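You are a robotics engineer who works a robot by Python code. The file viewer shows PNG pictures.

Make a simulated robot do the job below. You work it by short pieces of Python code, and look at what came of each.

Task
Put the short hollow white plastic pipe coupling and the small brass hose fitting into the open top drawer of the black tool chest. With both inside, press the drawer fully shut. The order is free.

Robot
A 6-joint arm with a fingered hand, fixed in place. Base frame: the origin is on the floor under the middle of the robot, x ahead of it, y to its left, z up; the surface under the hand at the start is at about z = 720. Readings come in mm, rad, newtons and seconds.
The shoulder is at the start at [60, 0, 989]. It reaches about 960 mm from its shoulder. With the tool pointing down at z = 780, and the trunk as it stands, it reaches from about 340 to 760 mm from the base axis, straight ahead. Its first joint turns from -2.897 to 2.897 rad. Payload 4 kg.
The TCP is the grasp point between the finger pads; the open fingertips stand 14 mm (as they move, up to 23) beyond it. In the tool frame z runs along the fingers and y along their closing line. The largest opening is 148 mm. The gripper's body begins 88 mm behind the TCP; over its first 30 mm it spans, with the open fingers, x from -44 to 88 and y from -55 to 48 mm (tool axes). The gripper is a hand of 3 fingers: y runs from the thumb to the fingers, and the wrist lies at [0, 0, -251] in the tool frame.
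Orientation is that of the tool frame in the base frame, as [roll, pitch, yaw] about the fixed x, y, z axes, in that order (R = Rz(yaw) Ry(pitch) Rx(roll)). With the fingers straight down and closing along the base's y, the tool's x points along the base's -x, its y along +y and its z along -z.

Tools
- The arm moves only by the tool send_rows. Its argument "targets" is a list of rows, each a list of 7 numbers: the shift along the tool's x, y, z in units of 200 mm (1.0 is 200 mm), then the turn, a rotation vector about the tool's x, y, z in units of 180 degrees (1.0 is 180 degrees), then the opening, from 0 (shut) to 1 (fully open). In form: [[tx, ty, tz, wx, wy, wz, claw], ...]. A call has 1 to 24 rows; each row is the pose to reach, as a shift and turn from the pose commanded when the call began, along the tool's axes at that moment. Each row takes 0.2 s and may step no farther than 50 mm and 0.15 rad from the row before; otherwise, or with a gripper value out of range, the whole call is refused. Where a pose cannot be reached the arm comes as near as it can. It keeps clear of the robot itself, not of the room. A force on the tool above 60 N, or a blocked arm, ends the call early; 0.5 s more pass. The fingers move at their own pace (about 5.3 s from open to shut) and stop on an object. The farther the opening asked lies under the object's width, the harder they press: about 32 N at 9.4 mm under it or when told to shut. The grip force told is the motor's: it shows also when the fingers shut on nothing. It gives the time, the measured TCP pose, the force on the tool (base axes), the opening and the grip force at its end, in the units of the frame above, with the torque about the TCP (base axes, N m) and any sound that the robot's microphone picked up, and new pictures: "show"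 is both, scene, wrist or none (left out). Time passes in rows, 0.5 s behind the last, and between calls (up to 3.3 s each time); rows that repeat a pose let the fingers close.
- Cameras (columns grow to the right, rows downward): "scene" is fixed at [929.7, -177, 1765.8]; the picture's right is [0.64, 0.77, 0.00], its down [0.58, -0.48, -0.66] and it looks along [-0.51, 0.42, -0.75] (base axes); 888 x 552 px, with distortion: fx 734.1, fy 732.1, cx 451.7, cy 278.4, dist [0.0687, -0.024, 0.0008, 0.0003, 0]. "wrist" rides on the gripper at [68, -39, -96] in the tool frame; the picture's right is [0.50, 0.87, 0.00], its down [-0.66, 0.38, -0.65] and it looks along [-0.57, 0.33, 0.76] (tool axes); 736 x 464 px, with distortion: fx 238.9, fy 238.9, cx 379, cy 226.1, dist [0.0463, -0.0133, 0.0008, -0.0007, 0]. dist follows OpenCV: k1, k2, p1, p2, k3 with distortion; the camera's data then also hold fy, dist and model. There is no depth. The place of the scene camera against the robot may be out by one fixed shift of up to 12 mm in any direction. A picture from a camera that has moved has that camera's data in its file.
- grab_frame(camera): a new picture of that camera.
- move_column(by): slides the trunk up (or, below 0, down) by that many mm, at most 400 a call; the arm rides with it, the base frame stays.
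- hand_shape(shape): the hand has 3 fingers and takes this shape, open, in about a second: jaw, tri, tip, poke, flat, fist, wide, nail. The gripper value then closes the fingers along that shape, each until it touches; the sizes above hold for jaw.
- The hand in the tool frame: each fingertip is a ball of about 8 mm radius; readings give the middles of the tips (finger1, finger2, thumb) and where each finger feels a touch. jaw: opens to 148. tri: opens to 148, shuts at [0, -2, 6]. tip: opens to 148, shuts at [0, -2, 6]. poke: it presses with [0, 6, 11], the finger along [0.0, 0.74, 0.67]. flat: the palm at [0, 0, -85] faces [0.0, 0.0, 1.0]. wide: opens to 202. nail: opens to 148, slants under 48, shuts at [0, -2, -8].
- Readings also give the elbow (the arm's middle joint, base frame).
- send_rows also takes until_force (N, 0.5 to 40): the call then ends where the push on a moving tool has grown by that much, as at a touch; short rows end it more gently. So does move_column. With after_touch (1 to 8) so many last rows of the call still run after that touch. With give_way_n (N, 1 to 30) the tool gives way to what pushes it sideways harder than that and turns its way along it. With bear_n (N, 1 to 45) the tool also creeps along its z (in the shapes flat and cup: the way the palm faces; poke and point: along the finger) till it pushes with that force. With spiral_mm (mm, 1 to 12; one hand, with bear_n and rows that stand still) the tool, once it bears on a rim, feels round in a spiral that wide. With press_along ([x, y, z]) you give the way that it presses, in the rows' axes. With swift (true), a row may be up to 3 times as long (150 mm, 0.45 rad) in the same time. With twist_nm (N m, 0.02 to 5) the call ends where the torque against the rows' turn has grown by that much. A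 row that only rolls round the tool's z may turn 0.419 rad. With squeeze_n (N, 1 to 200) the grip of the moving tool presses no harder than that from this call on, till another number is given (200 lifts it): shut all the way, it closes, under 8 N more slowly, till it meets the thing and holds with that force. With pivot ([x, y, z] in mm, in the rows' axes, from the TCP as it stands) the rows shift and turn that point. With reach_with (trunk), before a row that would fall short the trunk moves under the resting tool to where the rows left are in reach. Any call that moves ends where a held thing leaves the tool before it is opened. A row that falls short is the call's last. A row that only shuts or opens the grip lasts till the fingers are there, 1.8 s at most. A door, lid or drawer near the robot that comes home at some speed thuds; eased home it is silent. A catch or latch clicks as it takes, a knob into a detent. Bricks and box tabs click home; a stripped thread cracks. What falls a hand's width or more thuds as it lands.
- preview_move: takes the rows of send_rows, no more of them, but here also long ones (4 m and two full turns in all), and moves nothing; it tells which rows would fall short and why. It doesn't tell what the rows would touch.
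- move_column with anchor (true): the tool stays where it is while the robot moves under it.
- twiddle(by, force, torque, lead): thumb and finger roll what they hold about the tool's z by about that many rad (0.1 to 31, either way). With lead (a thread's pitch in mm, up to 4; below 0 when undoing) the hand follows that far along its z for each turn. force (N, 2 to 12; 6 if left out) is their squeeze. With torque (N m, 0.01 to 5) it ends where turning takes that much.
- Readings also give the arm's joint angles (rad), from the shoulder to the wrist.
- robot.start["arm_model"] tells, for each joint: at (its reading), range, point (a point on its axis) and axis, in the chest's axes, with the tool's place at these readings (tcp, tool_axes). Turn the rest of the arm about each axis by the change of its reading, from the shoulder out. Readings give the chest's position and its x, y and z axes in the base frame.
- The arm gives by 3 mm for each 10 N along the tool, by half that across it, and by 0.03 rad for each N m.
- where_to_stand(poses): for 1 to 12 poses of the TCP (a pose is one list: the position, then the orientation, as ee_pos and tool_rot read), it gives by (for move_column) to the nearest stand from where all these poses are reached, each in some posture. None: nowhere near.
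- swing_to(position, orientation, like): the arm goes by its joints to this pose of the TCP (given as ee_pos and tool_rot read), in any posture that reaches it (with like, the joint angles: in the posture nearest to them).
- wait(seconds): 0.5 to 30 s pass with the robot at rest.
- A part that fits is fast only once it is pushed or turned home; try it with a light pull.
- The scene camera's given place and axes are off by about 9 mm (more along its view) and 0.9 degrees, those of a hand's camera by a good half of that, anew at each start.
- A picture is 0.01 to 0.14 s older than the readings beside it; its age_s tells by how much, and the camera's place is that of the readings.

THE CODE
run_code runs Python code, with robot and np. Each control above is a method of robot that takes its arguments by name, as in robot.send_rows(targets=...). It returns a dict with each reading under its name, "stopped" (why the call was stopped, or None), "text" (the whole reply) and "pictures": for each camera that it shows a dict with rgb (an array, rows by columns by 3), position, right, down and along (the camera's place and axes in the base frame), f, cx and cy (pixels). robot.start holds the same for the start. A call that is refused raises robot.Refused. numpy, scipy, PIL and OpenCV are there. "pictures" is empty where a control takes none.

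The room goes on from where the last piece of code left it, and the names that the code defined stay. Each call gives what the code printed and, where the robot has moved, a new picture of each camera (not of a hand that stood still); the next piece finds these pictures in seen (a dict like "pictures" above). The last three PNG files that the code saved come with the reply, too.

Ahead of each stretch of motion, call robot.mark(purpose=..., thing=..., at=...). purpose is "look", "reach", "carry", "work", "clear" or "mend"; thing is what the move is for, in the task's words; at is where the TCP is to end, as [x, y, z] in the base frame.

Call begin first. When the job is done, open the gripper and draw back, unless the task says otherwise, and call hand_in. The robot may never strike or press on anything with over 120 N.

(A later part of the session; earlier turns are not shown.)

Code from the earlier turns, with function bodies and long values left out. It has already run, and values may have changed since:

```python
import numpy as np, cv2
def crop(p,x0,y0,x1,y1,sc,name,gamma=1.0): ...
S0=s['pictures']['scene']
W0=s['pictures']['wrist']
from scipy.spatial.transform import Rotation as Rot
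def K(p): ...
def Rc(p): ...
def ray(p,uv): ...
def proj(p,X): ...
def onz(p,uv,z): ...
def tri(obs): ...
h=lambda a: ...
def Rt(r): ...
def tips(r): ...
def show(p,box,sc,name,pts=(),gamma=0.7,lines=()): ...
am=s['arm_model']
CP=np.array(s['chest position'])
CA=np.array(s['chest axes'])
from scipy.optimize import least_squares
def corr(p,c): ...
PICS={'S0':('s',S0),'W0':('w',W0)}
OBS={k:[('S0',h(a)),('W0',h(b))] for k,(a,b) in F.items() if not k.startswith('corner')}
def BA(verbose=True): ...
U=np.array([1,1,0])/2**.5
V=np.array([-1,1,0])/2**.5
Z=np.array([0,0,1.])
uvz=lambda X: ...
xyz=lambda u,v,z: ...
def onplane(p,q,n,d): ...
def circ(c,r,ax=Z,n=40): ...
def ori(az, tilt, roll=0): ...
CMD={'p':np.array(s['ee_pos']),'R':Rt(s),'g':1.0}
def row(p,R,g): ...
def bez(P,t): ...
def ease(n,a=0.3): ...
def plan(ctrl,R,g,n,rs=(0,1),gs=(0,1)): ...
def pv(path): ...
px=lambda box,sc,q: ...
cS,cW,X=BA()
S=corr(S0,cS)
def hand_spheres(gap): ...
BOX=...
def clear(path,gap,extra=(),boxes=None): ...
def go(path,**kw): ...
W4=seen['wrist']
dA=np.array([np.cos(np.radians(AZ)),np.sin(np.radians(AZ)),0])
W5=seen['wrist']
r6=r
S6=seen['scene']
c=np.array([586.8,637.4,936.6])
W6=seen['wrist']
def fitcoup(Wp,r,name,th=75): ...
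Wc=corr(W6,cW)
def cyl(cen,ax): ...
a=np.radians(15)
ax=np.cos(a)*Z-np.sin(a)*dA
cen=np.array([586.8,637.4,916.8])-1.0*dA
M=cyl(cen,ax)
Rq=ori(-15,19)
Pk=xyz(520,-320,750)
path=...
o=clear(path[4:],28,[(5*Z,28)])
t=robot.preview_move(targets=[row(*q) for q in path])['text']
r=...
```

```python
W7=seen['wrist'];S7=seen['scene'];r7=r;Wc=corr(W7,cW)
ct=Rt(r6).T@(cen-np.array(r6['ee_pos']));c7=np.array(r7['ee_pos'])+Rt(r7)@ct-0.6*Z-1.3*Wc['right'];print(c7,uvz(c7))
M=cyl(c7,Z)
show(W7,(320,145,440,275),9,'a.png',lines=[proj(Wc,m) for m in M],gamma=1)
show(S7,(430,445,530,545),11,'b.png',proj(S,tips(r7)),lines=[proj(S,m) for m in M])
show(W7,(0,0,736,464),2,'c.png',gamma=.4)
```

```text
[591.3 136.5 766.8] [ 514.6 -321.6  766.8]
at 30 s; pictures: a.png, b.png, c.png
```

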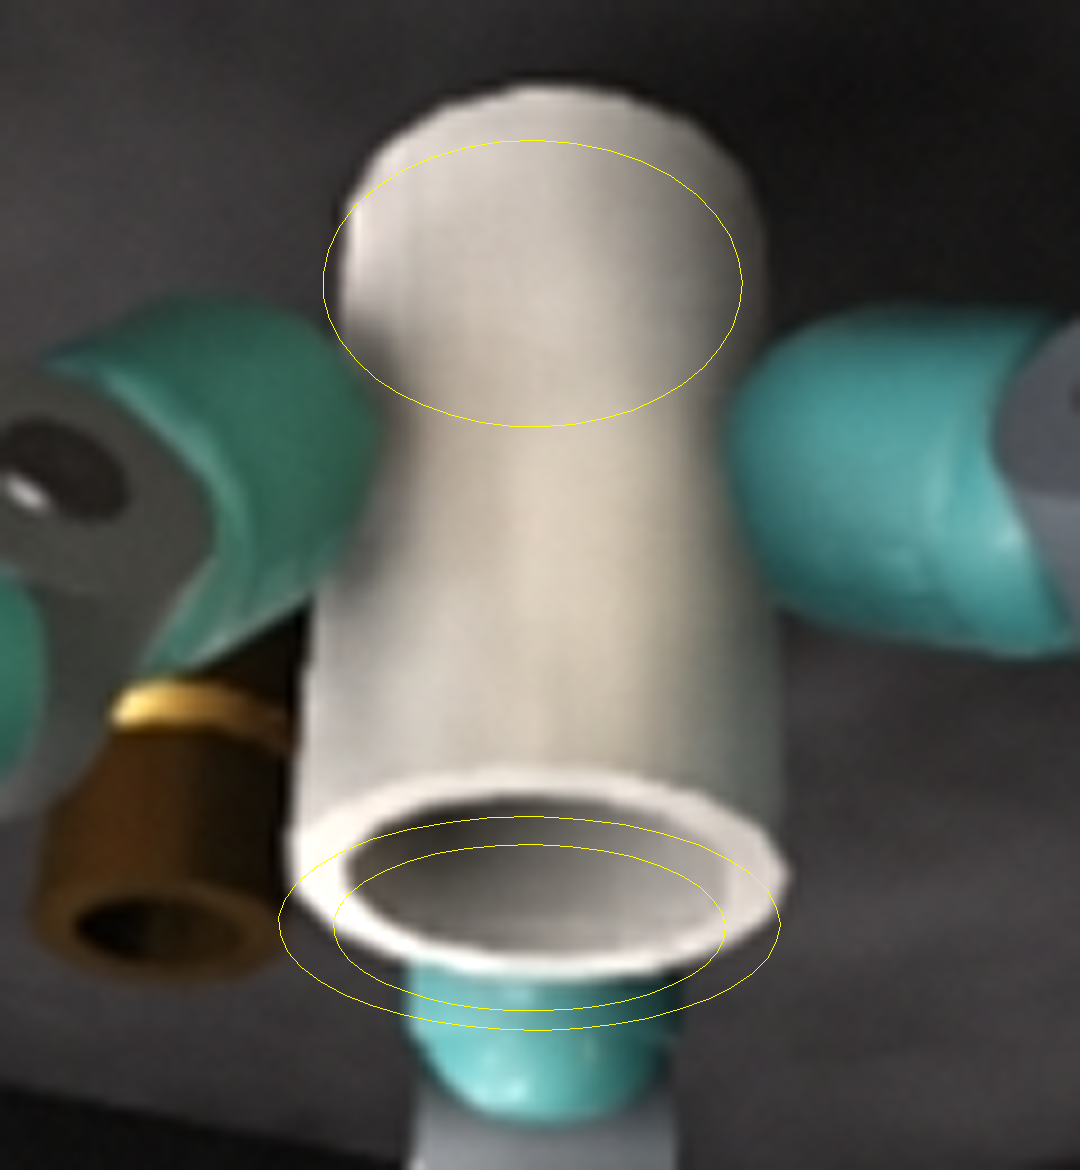

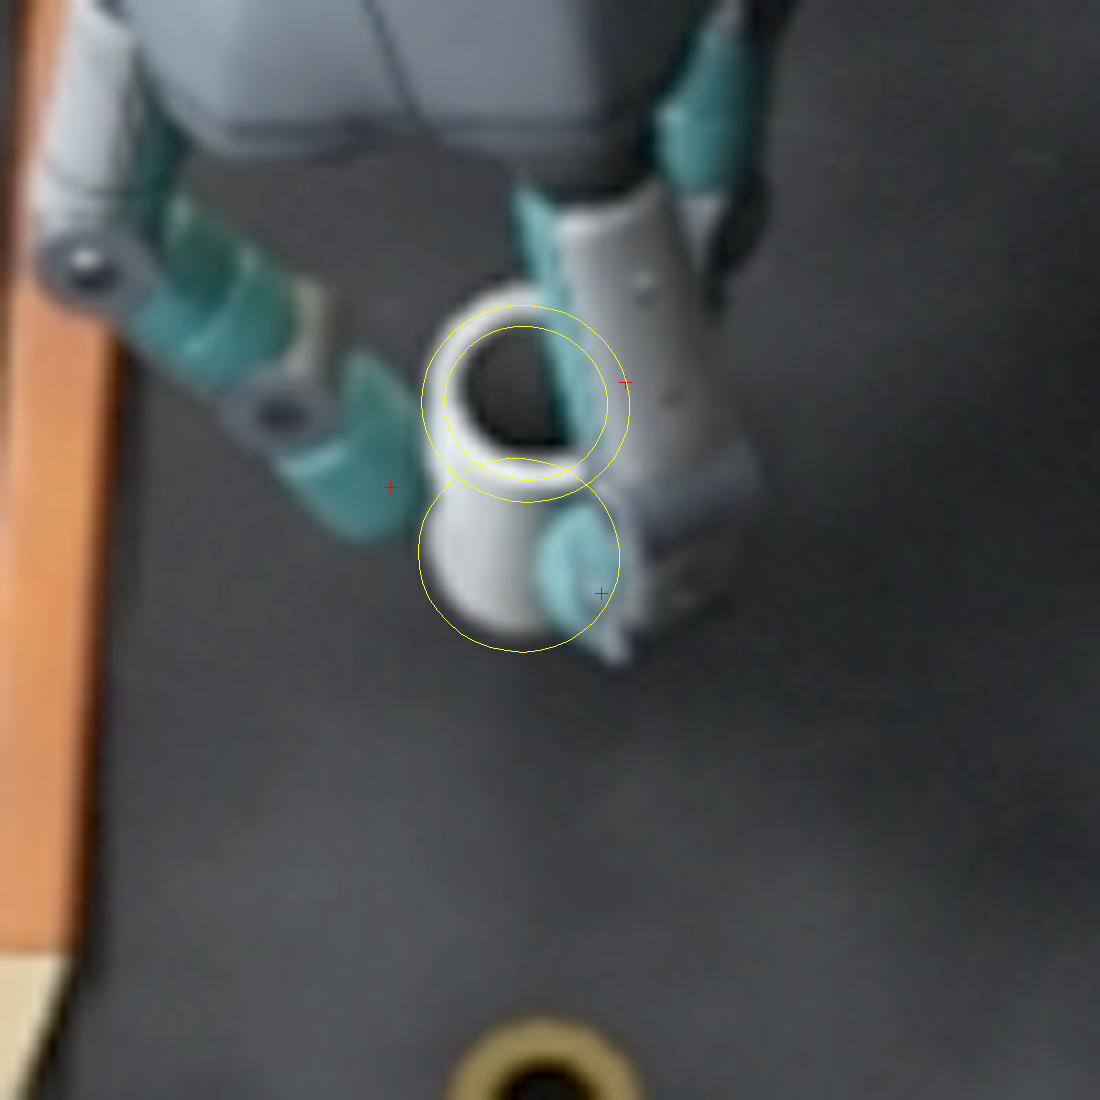

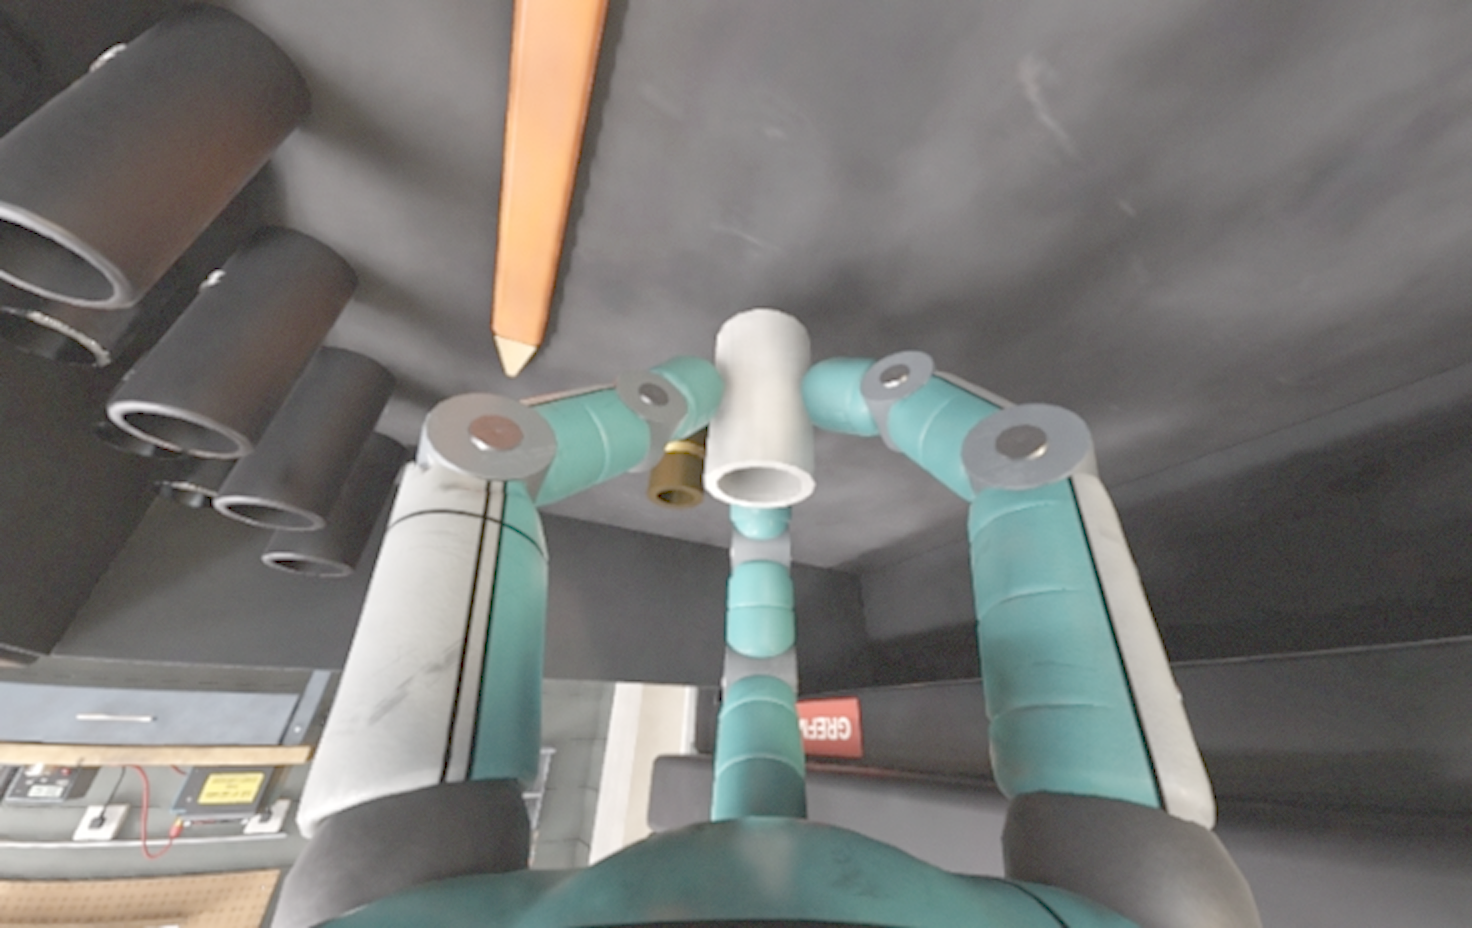

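```python
p0=CMD['p'].copy()
path=[(p0-d*Z,Rq,0) for d in (5,10,15,18,19.5,21,22.5,24,25.5,27)]
r=go(path,until_force=2.0)
```

```text
clock: 32.8
ee_pos: [591.9, 139.1, 751.5]
tool_rot: [2.97, 0.286, 2.331]
force: [0.2, -0.1, 0.0]
torque: [0.02, 0.03, 0.03]
finger_gap: 26.9
grip_force: 8.0
shape: jaw
fingertips: [[17.5, 10.2, 4.7], [-14.9, 9.5, 5.8], [0.2, -20.9, 4.6]]
touch: [[13.2, 6.2, 6.2], [-9.9, 6.0, 3.3], [0.4, -15.0, 6.1]]
joint angles: [-0.34, 0.766, 0.0, 1.88, -0.794, 0.328, 0.136]
elbow: [341.2, 98.9, 1247.6]
joints allow a turn about the tool's z of: [2.793, -3.142]
trunk travel left (down, up): [-420.0, 170.0]
chest position: [0.7, -0.3, 988.1]
chest axes: [[1.0, 0.0, -0.0006], [0.0, 1.0, -0.0008], [0.0006, 0.0008, 1.0]]
stopped in row 9: the force on the tool changed by as much as was asked; the commanded pose now lies on the row's line, as far along as the tool got
cmd [594.  141.4 751.5] uvz [ 516.9 -320.2  751.5]
at 33 s; pictures: scene, wrist
```

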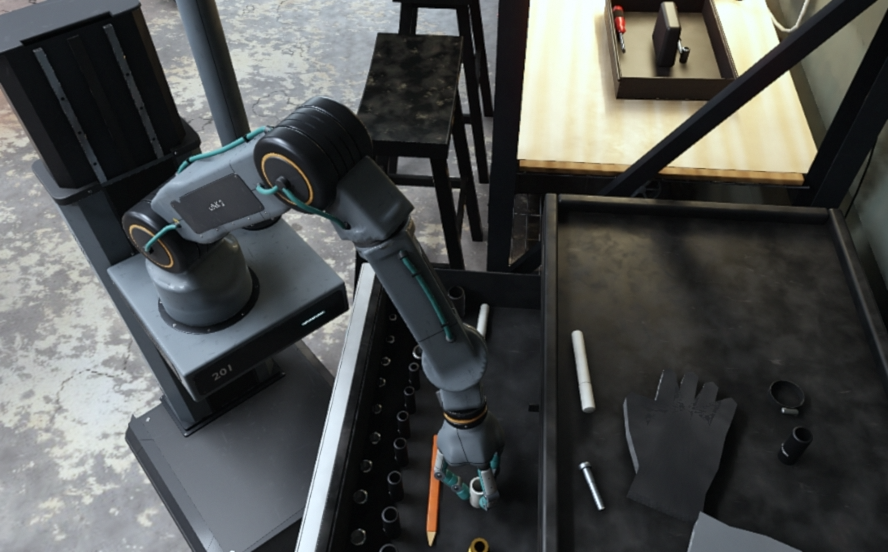

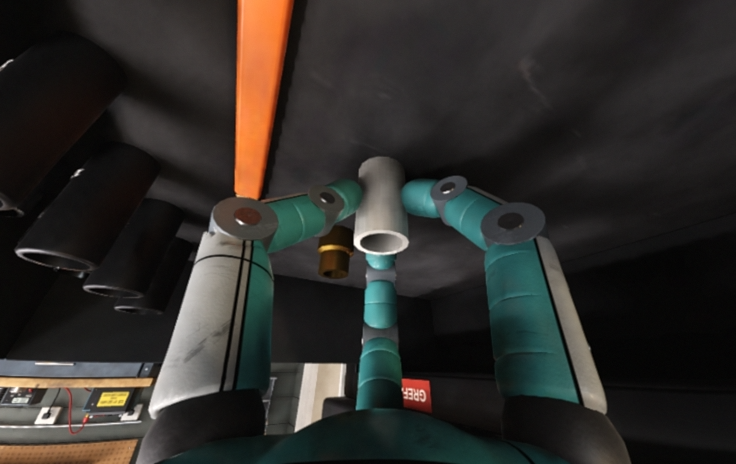

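```python
W8=seen['wrist']
up=CMD['p']+80*Z-6*U
robot.mark(purpose='clear',thing='short hollow white plastic pipe coupling',at=up.tolist())
CMD['g']=0.36
path=[(CMD['p'].copy(),Rq,0.36)]+plan([up],Rq,0.36,6)
r=go(path)
```

```text
clock: 35.4
ee_pos: [588.9, 135.8, 830.6]
tool_rot: [2.969, 0.286, 2.331]
force: [0.6, -0.5, 0.3]
torque: [0.01, 0.03, 0.01]
finger_gap: 52.8
grip_force: 0.1
shape: jaw
fingertips: [[30.2, 17.0, 4.6], [-29.8, 17.6, 5.9], [0.0, -34.9, 6.1]]
joint angles: [-0.333, 0.606, 0.0, 1.871, -0.579, 0.492, -0.183]
elbow: [298.7, 82.6, 1290.0]
joints allow a turn about the tool's z of: [3.142, -2.793]
trunk travel left (down, up): [-420.0, 170.0]
chest position: [0.6, -0.4, 988.1]
chest axes: [[1.0, 0.0, -0.0005], [0.0, 1.0, -0.0007], [0.0005, 0.0007, 1.0]]
cmd [589.7 137.2 831.5] uvz [ 512.4 -320.4  830.6]
at 35 s; pictures: scene, wrist
```

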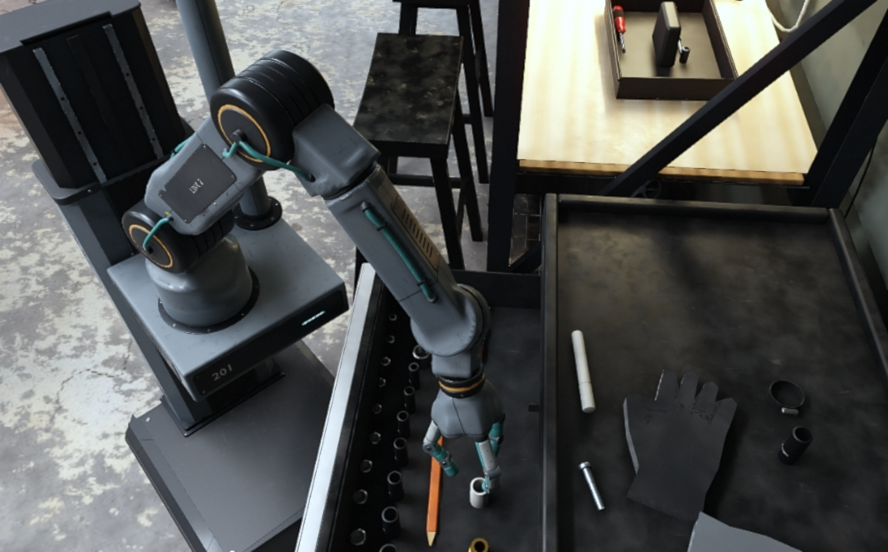

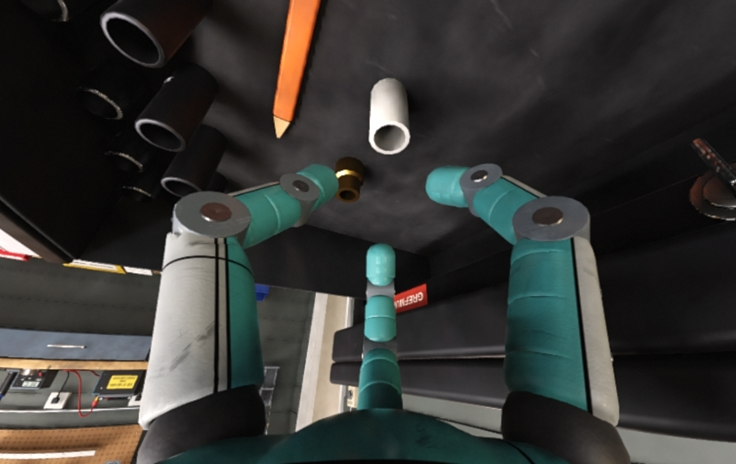

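```python
W9=seen['wrist'];S9=seen['scene'];r9=r
show(W9,(0,0,736,464),2,'a.png',gamma=.4)
show(W4,(0,0,736,464),2,'b.png',gamma=.4)
show(W9,(0,170,160,300),8,'c.png',gamma=.4)
for w in (W4,W7,W9): print(uvz(corr(w,cW)['position']))
```

```text
[ 464.5 -313.8  873.2]
[ 461.8 -230.5  838.2]
[ 458.6 -230.3  895.6]
at 35 s; pictures: a.png, b.png, c.png
```

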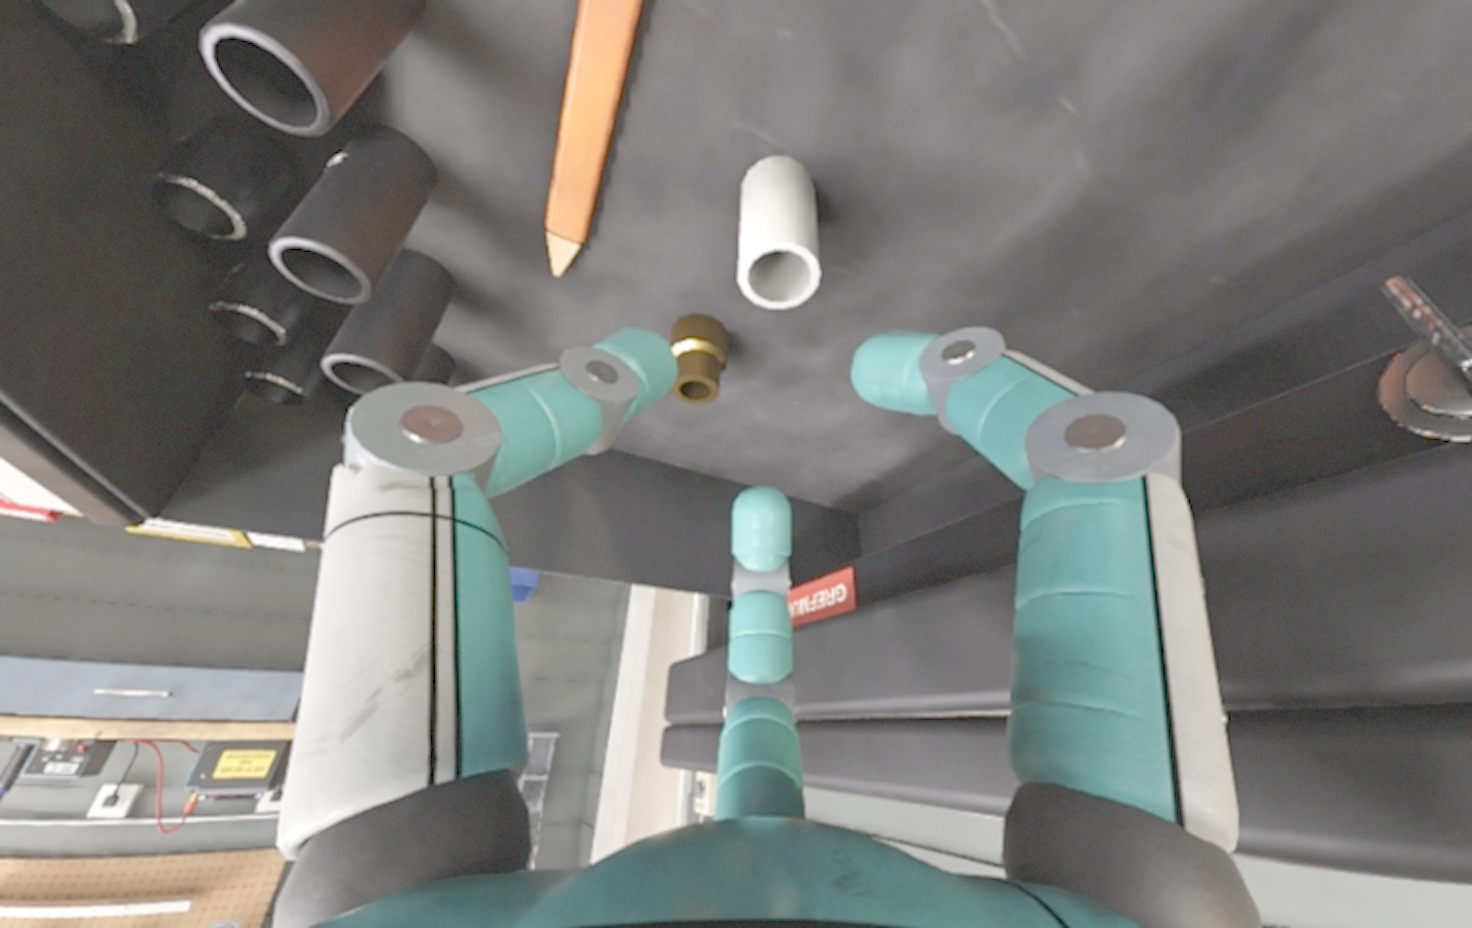

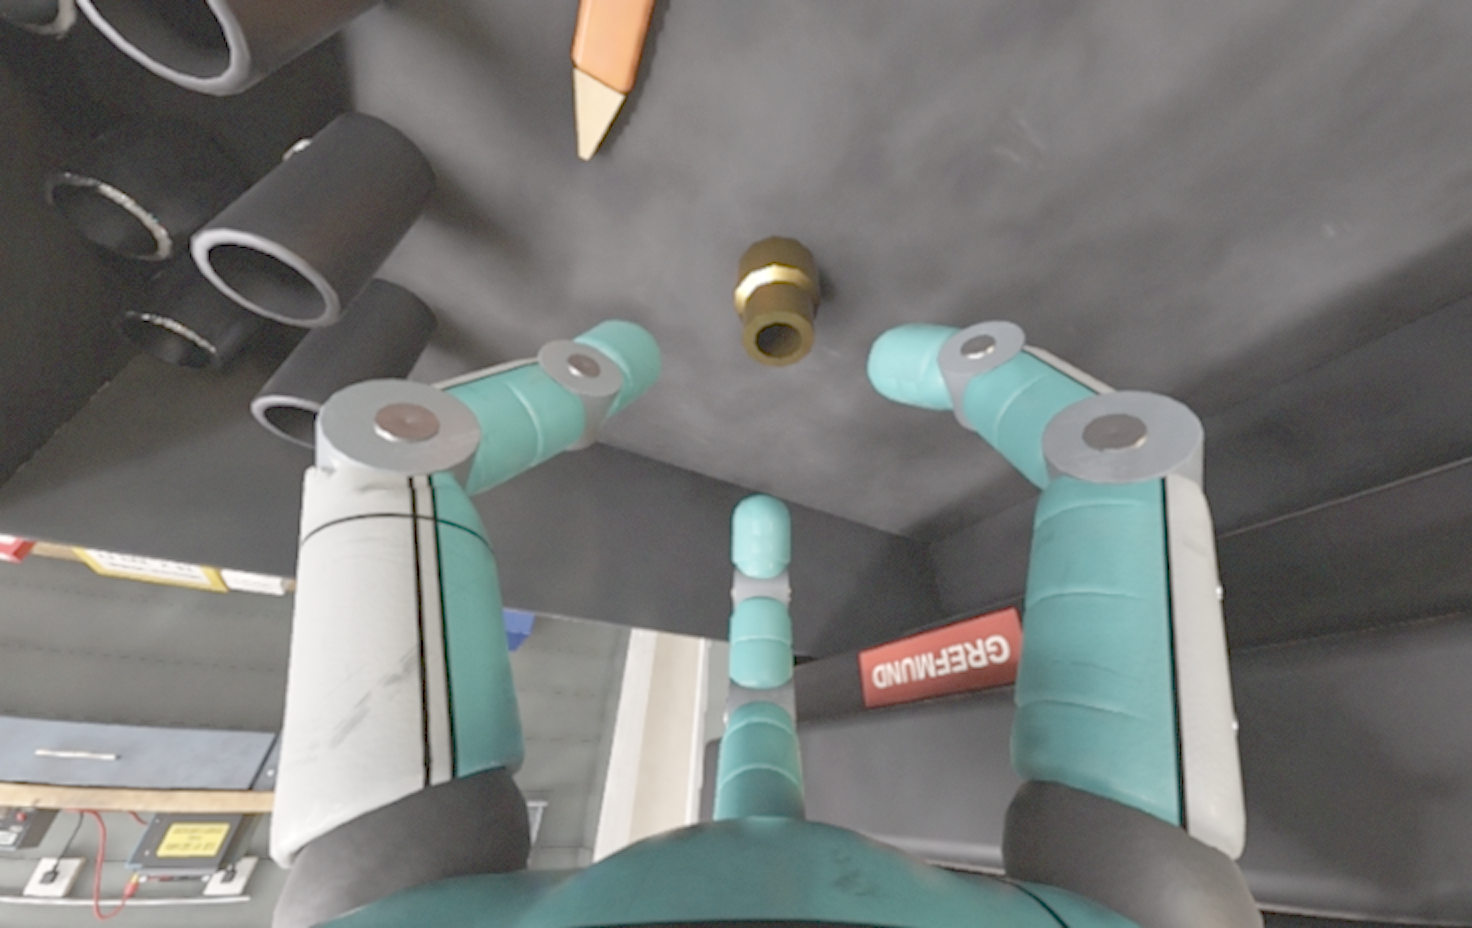

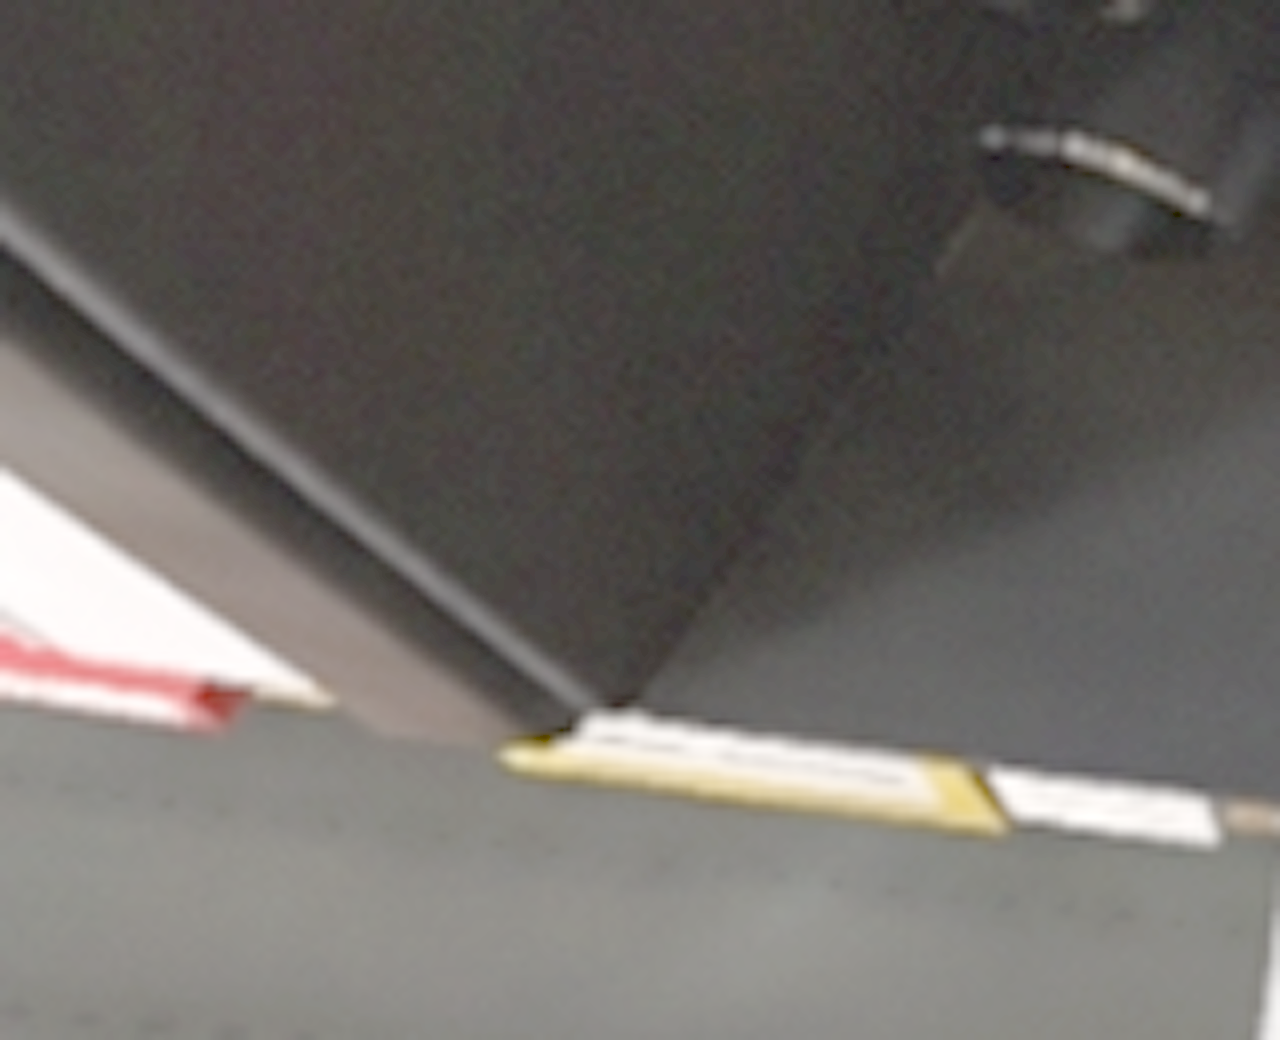

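```python
PICS.update(W4=('w',W4),W5=('w',W5),W7=('w',W7),W9=('w',W9))
OBS['p2']=[('S0',px((280,240),4,(603,1226))),('W0',px((0,0),5,(953,374))),('W4',px((250,20),6,(249,355))),('W7',h((511,376))),('W9',h((557,276)))]
OBS['coup'].append(('W5',px((330,100),9,(497,774))))
OBS['lab']=[('W4',h((1018,609))),('W9',h((854,567))),('W7',h((857,698)))]
OBS['inner']=[('W0',px((0,0),5,(32,92))),('W9',px((0,170),8,(635,705))),('W7',h((50,653)))]
OBS['c2']=[('W9',h((779,275))),('S0',(479.5,485))]
OBS['b2']=[('W9',h((698,390))),('W4',h((778,339))),('S0',px((430,445),11,(543,1105)))]
cS,cW,X=BA(False);print(cS[:3],cW[:3]);S=corr(S0,cS)
for k in ('p2','lab','inner','c2','b2','coup'): print(k,uvz(X[k]))
w9=corr(W9,cW);w0=corr(W0,cW)
def edge(obs):
    A=[];b=[]
    for p,q in obs:
        o,d=ray(p,q);o=uvz(o);d=uvz(d);n=np.array([d[2],-d[0]]);n/=np.linalg.norm(n);A.append(n);b.append(n@o[[0,2]])
    return np.linalg.lstsq(np.array(A),np.array(b),rcond=None)[0]
print('strip outer top',edge([(S,px((280,240),4,(62,1235))),(w9,px((0,170),8,(0,470))),(w9,px((0,170),8,(300,680)))]))
print('strip inner top',edge([(S,px((280,240),4,(155,1235))),(w9,px((0,170),8,(0,335))),(w9,px((0,170),8,(480,705)))]))
print('rim outer top',edge([(S,(546,450)),(w9,h((900,810))),(w9,h((1300,862)))]))
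print('key',uvz(tri([(S,(529,408)),(w0,(295,143)),(w9,h((1392,285)))])[0]))
print([uvz(onz(S,px((280,240),4,q),820)) for q in [(326,95),(205,640),(62,1235)]])
def oriu(tilt,lean=0,spin=0): return ori(45+lean,tilt,spin)
for v in (-240,-300,-340):
  for az,t,sp in [(45,10,0),(45,20,0),(45,25,-60),(30,25,-30)]:
    print(v,az,t,sp,robot.preview_move(targets=[row(xyz(250,v,815),ori(az,t,sp),0)])['text'].split('\n')[0][:200])
```

```text
[-6.8  0.  -4.7] [-2.1 -0.4 -0.7]
p2 [ 453.8 -394.6  727.2]
lab [ 614.4 -406.   824.9]
inner [ 333.2 -537.2  811.2]
c2 [ 516.9 -317.5  768.9]
b2 [ 522.  -399.1  757.8]
coup [865.7  35.7 936.3]
strip outer top [281.5 798.2]
strip inner top [314.2 808.4]
rim outer top [599.8 915.3]
key [ 582.4 -224.5  830.3]
[array([286.8,  48.9, 820. ]), array([ 288.5, -225.6,  820. ]), array([ 287. , -446.6,  820. ])]
-240 45 10 0 would fall short: row 1 (row 1: joint 3 at its end (1 is at the shoulder); short by 30.0 mm and 0.105 rad; the last pose is in reach with the trunk moved by -50.0 mm; with reach_with the robot looks f
-240 45 20 0 would fall short: row 1 (row 1: joint 6 at its end (1 is at the shoulder); short by 100.0 mm and 0.367 rad; the last pose is in reach with the trunk moved by -100.0 mm; with reach_with the robot looks
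-240 45 25 -60 would fall short: row 1 (row 1: joint 3 at its end (1 is at the shoulder); short by 78.0 mm and 0.105 rad; the last pose is in reach with the trunk moved by -150.0 mm; with reach_with the robot looks 
-240 30 25 -30 would fall short: row 1 (row 1: joint 3 at its end (1 is at the shoulder); short by 92.0 mm and 0.122 rad; the last pose is in reach with the trunk moved by -150.0 mm; with reach_with the robot looks 
-300 45 10 0 every row is in reach
-300 45 20 0 would fall short: row 1 (row 1: joint 6 at its end (1 is at the shoulder); short by 77.0 mm and 0.314 rad; another posture of the arm reaches the last pose; with reach_with the robot looks for a place
-300 45 25 -60 would fall short: row 1 (row 1: joint 3 at its end (1 is at the shoulder); short by 9.0 mm and 0.017 rad; the last pose is in reach with the trunk moved by -50.0 mm; with reach_with the robot looks fo
-300 30 25 -30 would fall short: row 1 (row 1: the arm can't take that pose from this posture; short by 139.0 mm and 0.209 rad; the last pose is in reach with the trunk moved by -100.0 mm; with reach_with the robot 
-340 45 10 0 every row is in reach
-340 45 20 0 would fall short: row 1 (row 1: joint 6 at its end (1 is at the shoulder); short by 58.0 mm and 0.227 rad; another posture of the arm reaches the last pose; with reach_with the robot looks for a place
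-340 45 25 -60 every row is in reach
-340 30 25 -30 would fall short: row 1 (row 1: joint 6 at its end (1 is at the shoulder); short by 45.0 mm and 0.07 rad; another posture of the arm reaches the last pose; with reach_with the robot looks for a place
at 35 s; pictures: scene, wrist
```

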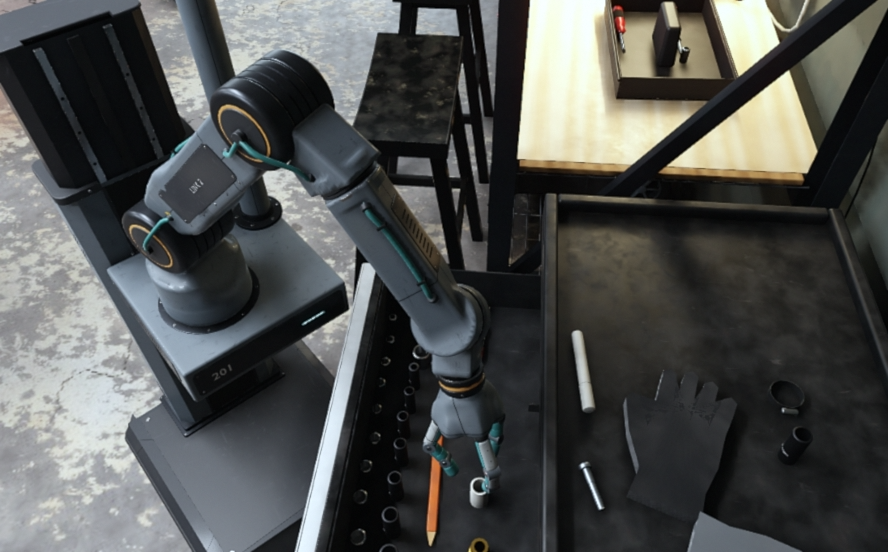

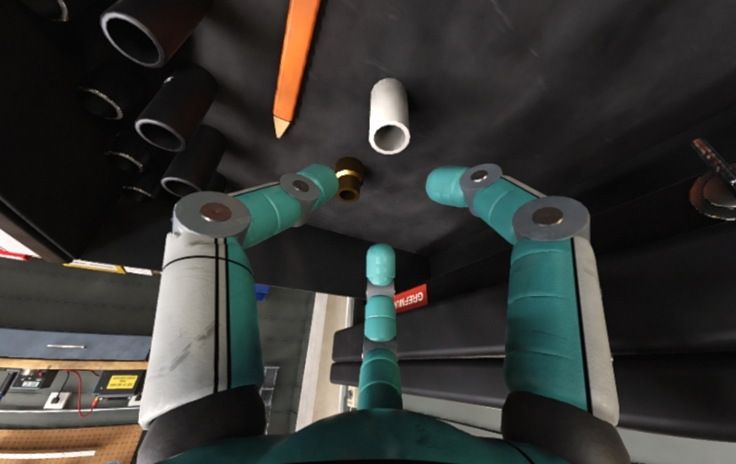

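```python
AT=np.array(am['at']);AP=np.array(am['point']);AA=np.array(am['axis'])
def fk(q):
    R=np.eye(3);t=np.zeros(3)
    for i in range(7):
        Ri=Rot.from_rotvec(AA[i]*(q[i]-AT[i])).as_matrix();t=t+R@(AP[i]-Ri@AP[i]);R=R@Ri
    return CP+CA.T@(R@np.array(am['tcp'])+t),CA.T@R@np.array(am['tool_axes']).T
def ik(p,R,q0):
    f=lambda q:np.r_[fk(q)[0]-p,200*Rot.from_matrix(fk(q)[1].T@R).as_rotvec(),q[2]]
    return least_squares(f,q0).x
def jp(path,q):
    for p,R,g in path:
        q=ik(p,R,q);print(uvz(p),np.round(q,2).tolist())
    return q
print(fk(np.array(r['joint angles']))[0],r['ee_pos'])
BOX['front']=((279,-545,700),(335,62,819));BOX['coup']=((500,-335,700),(533,-302,769))
Rd=ori(45,22,-60);VP=-325
path=plan([xyz(495,-320,885),xyz(330,VP,885),xyz(225,VP,905),xyz(232,VP,812)],Rd,0.36,14,rs=(0,.85))
clear(path,53)
push=[(xyz(u,VP,792),Rd,.36) for u in np.linspace(250,565,8)]
q=jp(path+push,np.array(r['joint angles']))
pv(path+push)
clear(push,53,boxes={'chest':((592,-640,845),(1070,155,916)),'key':BOX['key']})
```

```text
[588.6 135.1 830.6] [588.9, 135.8, 830.6]
[ 42.6  49.7  68.3  97.7 131.  164.8 199.  233.3 267.4 300.  322.3 328.2
 328.3 328.1]
{'chest': (43.0, 0), 'key': (34.0, 0), 'front': (17.0, 13), 'sock': (63.0, 0), 'right': (163.0, 0), 'glove': (133.0, 0), 'pencil': (87.0, 0), 'brass': (81.0, 0), 'coup': (46.0, 0)}
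[ 512.7 -320.   834.5] [-0.33, 0.6, 0.0, 1.87, -0.56, 0.5, -0.2]
[ 506.2 -320.1  843.5] [-0.32, 0.57, -0.0, 1.89, -0.5, 0.49, -0.27]
[ 488.  -320.5  856.1] [-0.28, 0.51, -0.0, 1.94, -0.39, 0.47, -0.39]
[ 459.  -321.2  867. ] [-0.22, 0.45, 0.0, 2.02, -0.25, 0.43, -0.55]
[ 426.1 -321.9  874.4] [-0.15, 0.38, -0.0, 2.11, -0.07, 0.4, -0.76]
[ 392.7 -322.6  879.2] [-0.07, 0.32, -0.0, 2.19, 0.13, 0.38, -1.02]
[ 359.1 -323.3  881.8] [0.02, 0.28, 0.0, 2.26, 0.33, 0.39, -1.29]
[ 325.3 -323.9  882. ] [0.13, 0.24, -0.0, 2.33, 0.5, 0.43, -1.56]
[ 291.8 -324.4  878.6] [0.24, 0.23, -0.0, 2.38, 0.62, 0.47, -1.81]
[ 259.7 -324.8  868.5] [0.36, 0.24, 0.0, 2.43, 0.72, 0.51, -2.04]
[ 237.7 -325.   847.3] [0.44, 0.29, 0.0, 2.47, 0.86, 0.5, -2.27]
[ 232.  -325.   826.2] [0.46, 0.35, -0.0, 2.49, 1.02, 0.46, -2.45]
[ 231.8 -325.   815.2] [0.46, 0.38, 0.0, 2.5, 1.12, 0.45, -2.54]
[ 232. -325.  812.] [0.46, 0.39, 0.0, 2.5, 1.15, 0.44, -2.57]
[ 250. -325.  792.] [0.4, 0.46, -0.0, 2.49, 1.35, 0.41, -2.72]
[ 295. -325.  792.] [0.27, 0.48, 0.0, 2.42, 1.36, 0.39, -2.58]
[ 340. -325.  792.] [0.16, 0.51, 0.0, 2.34, 1.31, 0.36, -2.39]
[ 385. -325.  792.] [0.06, 0.54, -0.0, 2.25, 1.2, 0.34, -2.17]
[ 430. -325.  792.] [-0.02, 0.59, 0.0, 2.14, 1.04, 0.34, -1.92]
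[ 475. -325.  792.] [-0.09, 0.63, -0.0, 2.02, 0.84, 0.35, -1.66]
[ 520. -325.  792.] [-0.15, 0.69, 0.0, 1.89, 0.65, 0.39, -1.41]
[ 565. -325.  792.] [-0.2, 0.75, -0.0, 1.74, 0.47, 0.44, -1.21]
every row is in reach
fingertips at the last pose, as now bent (base frame): [[620.0, 202.0, 793.0], [662.0, 161.0, 792.0], [608.0, 147.0, 773.0]]
[312.1 267.5 222.9 178.6 134.6  91.4  46.6   2.7]
{'chest': (3.0, 7), 'key': (26.0, 7)}
at 35 s; pictures: scene, wrist
```

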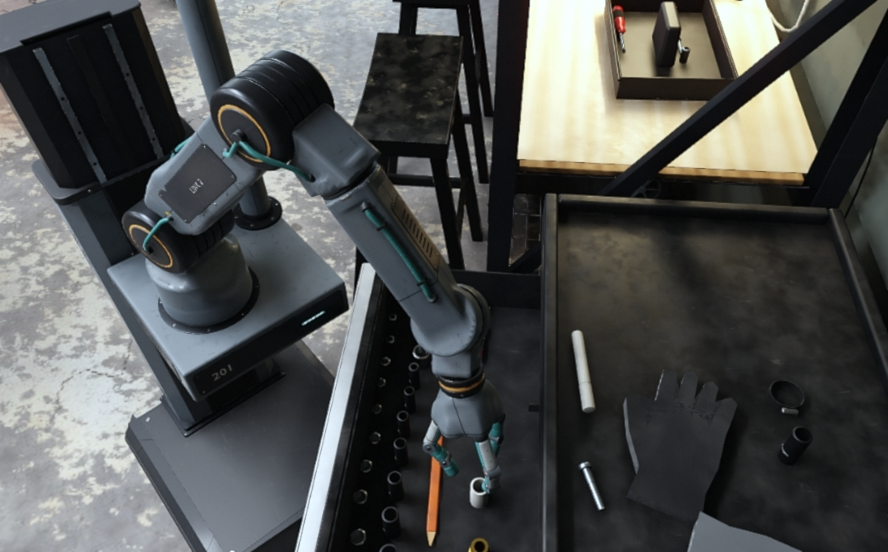

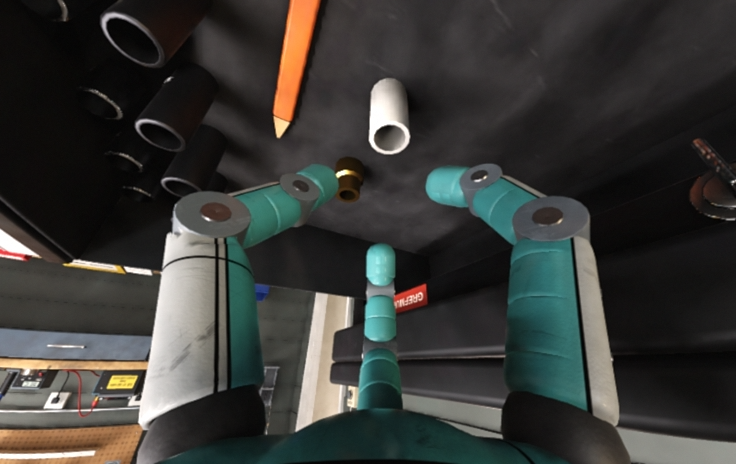

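```python
Rd=ori(45,24,-60);VP=-330
path=plan([xyz(495,-320,890),xyz(330,VP,890),xyz(225,VP,905),xyz(232,VP,815)],Rd,0.36,16,rs=(0,.85))
o=clear(path,53)
t=robot.preview_move(targets=[row(*q) for q in path]+[row(xyz(250,VP,785),Rd,.36)])['text'];print(t)
if 'every row' in t and min(v[0] for v in o.values())>12:
    robot.mark(purpose='reach',thing='open top drawer of the black tool chest',at=xyz(252,VP,792).tolist())
    r=go(path)
```

```text
[ 42.2  46.6  58.8  80.6 108.6 138.  167.8 197.9 228.1 258.2 287.6 313.2
 326.3 329.  328.9 328.7]
{'chest': (42.0, 0), 'key': (33.0, 0), 'front': (19.0, 15), 'sock': (63.0, 0), 'right': (162.0, 15), 'glove': (133.0, 0), 'pencil': (87.0, 0), 'brass': (80.0, 0), 'coup': (46.0, 0)}
every row is in reach
fingertips at the last pose, as now bent (base frame): [[401.0, -24.0, 787.0], [443.0, -65.0, 786.0], [389.0, -79.0, 765.0]]
clock: 39.7
ee_pos: [396.6, -69.1, 813.6]
tool_rot: [2.723, 0.002, 2.354]
force: [0.5, -0.4, -0.1]
torque: [0.02, -0.02, -0.01]
finger_gap: 52.8
grip_force: 0.0
shape: jaw
fingertips: [[30.2, 17.0, 4.6], [-29.8, 17.6, 5.9], [0.0, -34.9, 6.1]]
joint angles: [0.492, 0.398, 0.0, 2.492, 1.169, 0.48, -2.641]
elbow: [222.8, -86.6, 1336.5]
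joints allow a turn about the tool's z of: [5.585, -0.349]
trunk travel left (down, up): [-420.0, 170.0]
chest position: [-0.2, 0.1, 989.5]
chest axes: [[1.0, 0.0, -0.0002], [0.0, 1.0, -0.0001], [0.0002, 0.0001, 1.0]]
cmd [397.4 -69.3 815. ] uvz [ 231.6 -329.3  813.6]
at 40 s; pictures: scene, wrist
```

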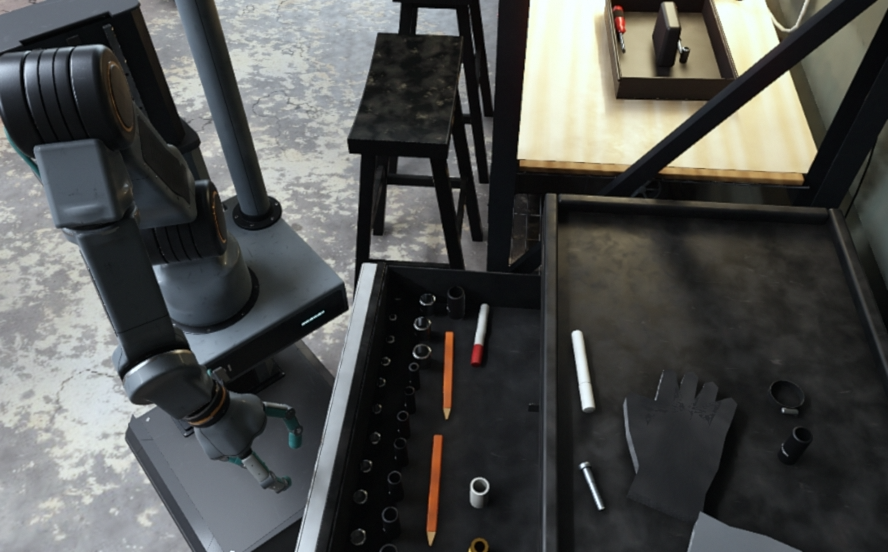

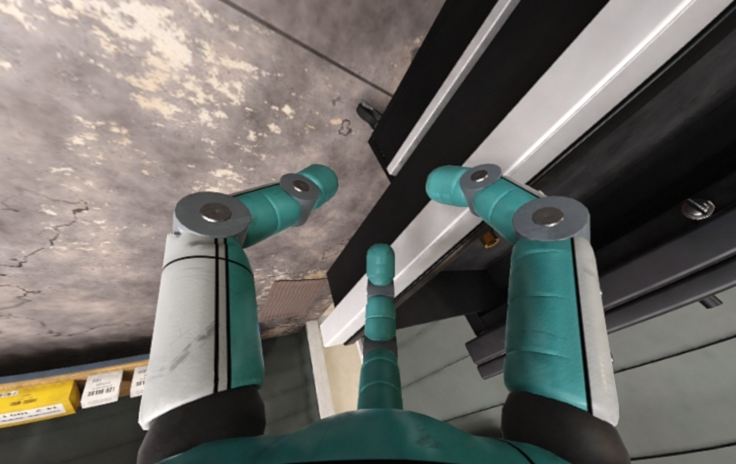

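```python
W10=seen['wrist'];S10=seen['scene'];w10=corr(W10,cW);print(uvz(w10['position']))
show(W10,(300,0,736,400),3,'a.png',gamma=.7)
for y in (60,): print([(x,int(W10['rgb'][y,x].mean())) for x in range(400,720,3)])
```

```text
[ 153.9 -263.5  886.1]
[(400, 121), (403, 114), (406, 123), (409, 127), (412, 53), (415, 17), (418, 17), (421, 17), (424, 17), (427, 15), (430, 17), (433, 17), (436, 18), (439, 16), (442, 18), (445, 17), (448, 16), (451, 16), (454, 17), (457, 40), (460, 172), (463, 167), (466, 172), (469, 177), (472, 105), (475, 99), (478, 39), (481, 21), (484, 21), (487, 23), (490, 23), (493, 23), (496, 23), (499, 24), (502, 24), (505, 22), (508, 24), (511, 24), (514, 23), (517, 23), (520, 23), (523, 23), (526, 23), (529, 20), (532, 22), (535, 20), (538, 21), (541, 20), (544, 20), (547, 19), (550, 17), (553, 13), (556, 124), (559, 193), (562, 192), (565, 190), (568, 191), (571, 191), (574, 191), (577, 192), (580, 190), (583, 189), (586, 190), (589, 190), (592, 191), (595, 192), (598, 191), (601, 192), (604, 193), (607, 192), (610, 194), (613, 195), (616, 198), (619, 200), (622, 234), (625, 255), (628, 237), (631, 211), (634, 186), (637, 184), (640, 181), (643, 179), (646, 179), (649, 179), (652, 176), (655, 175), (658, 175), (661, 173), (664, 173), (667, 91), (670, 10), (673, 30), (676, 74), (679, 21), (682, 22), (685, 19), (688, 20), (691, 22), (694, 22), (697, 26), (700, 49), (703, 49), (706, 52), (709, 52), (712, 50), (715, 47), (718, 50)]
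at 40 s; pictures: a.png
```

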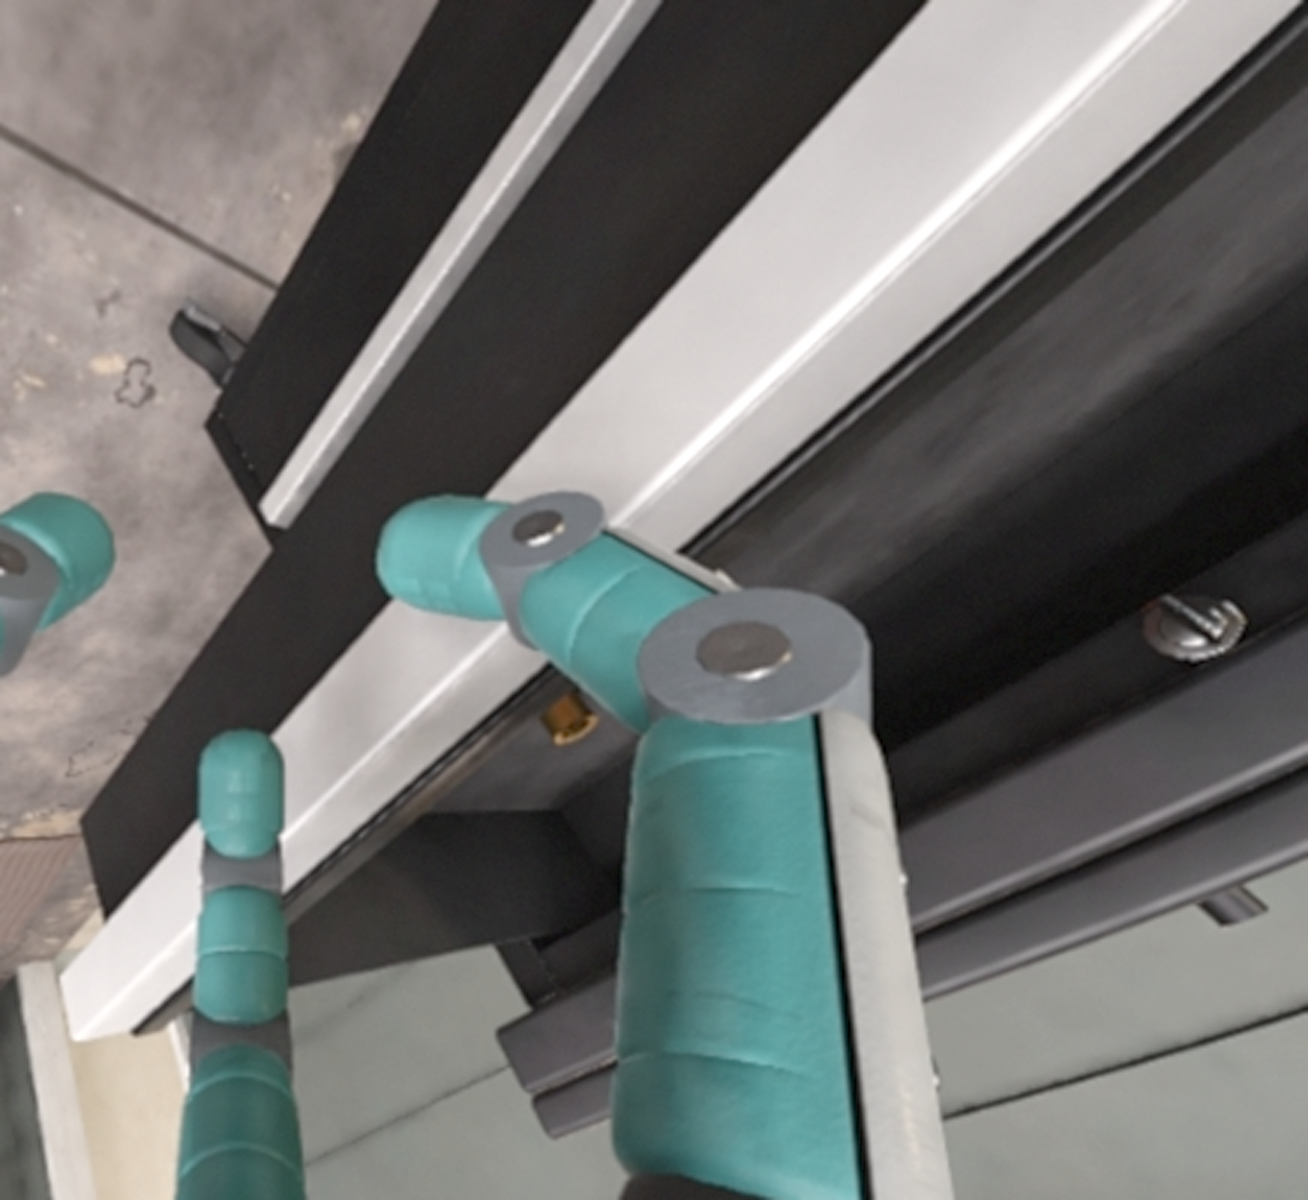

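```python
e1=edge([(S,px((280,240),4,(66,1235))),(w10,(626,60))]);print('outer top',e1)
print('inner top',edge([(S,px((280,240),4,(155,1235))),(w10,(667,60))]))
print('outer bottom',uvz(onplane(w10,(555.5,60),U,e1[0])))
print('right end',uvz(onplane(w10,px((300,0),3,(75,1040)),U,e1[0])),uvz(onplane(w10,px((300,0),3,(60,978)),U,e1[0])))
vr=uvz(onplane(w10,px((300,0),3,(75,1040)),U,e1[0]))[1]
print('panel bottom',uvz(onplane(w10,px((300,0),3,(80,820)),V,vr)))
print('lower drawer strip',[uvz(onplane(w10,px((300,0),3,q),V,vr)) for q in [(260,506),(271,525),(287,527)]])
print('top slab',edge([(w10,px((300,0),3,(1000,785))),(w9,h((950,583)))]),edge([(w10,px((300,0),3,(1000,882))),(w9,h((900,712))),(w0,(381,141))]))
```

```text
outer top [286.9 814.4]
inner top [315.2 813.1]
outer bottom [ 286.9 -235.3  788.3]
right end [ 286.9 -544.7  813.6] [ 286.9 -546.9  788.7]
panel bottom [ 311.6 -544.7  716.9]
lower drawer strip [array([ 589.1, -544.7,  367.1]), array([ 589.1, -544.7,  396.6]), array([ 612.3, -544.7,  391.8])]
top slab [576.7 858.2] [595.8 888.2]
at 40 s; pictures: none, as the robot has not moved
```

```python
ZP=791.5
robot.mark(purpose='work',thing='open top drawer of the black tool chest',at=xyz(560,VP,ZP).tolist())
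path=plan([xyz(238,VP,ZP),xyz(240,VP,ZP),xyz(250,VP,ZP),xyz(275,VP,ZP)],Rd,0.36,10)
r=go(path,until_force=25)
```

```text
clock: 42.8
ee_pos: [426.6, -40.0, 790.2]
tool_rot: [2.724, 0.003, 2.356]
force: [-2.3, -0.4, 0.0]
torque: [0.02, -0.04, 0.05]
finger_gap: 52.4
grip_force: 0.1
shape: jaw
fingertips: [[29.3, 17.5, 5.9], [-29.7, 17.1, 5.8], [0.0, -34.9, 6.1]]
touch: [[43.7, 32.7, -7.0], [-42.9, 33.5, -7.0], -]
joint angles: [0.363, 0.485, 0.0, 2.457, 1.421, 0.438, -2.754]
elbow: [262.2, -78.0, 1319.3]
joints allow a turn about the tool's z of: [5.76, -0.175]
trunk travel left (down, up): [-420.0, 170.0]
chest position: [-0.3, 0.0, 989.6]
chest axes: [[1.0, 0.0, -0.0001], [0.0, 1.0, 0.0], [0.0001, 0.0, 1.0]]
cmd [427.8 -38.9 791.5] uvz [ 273.4 -329.9  790.2]
at 43 s; pictures: scene, wrist
```

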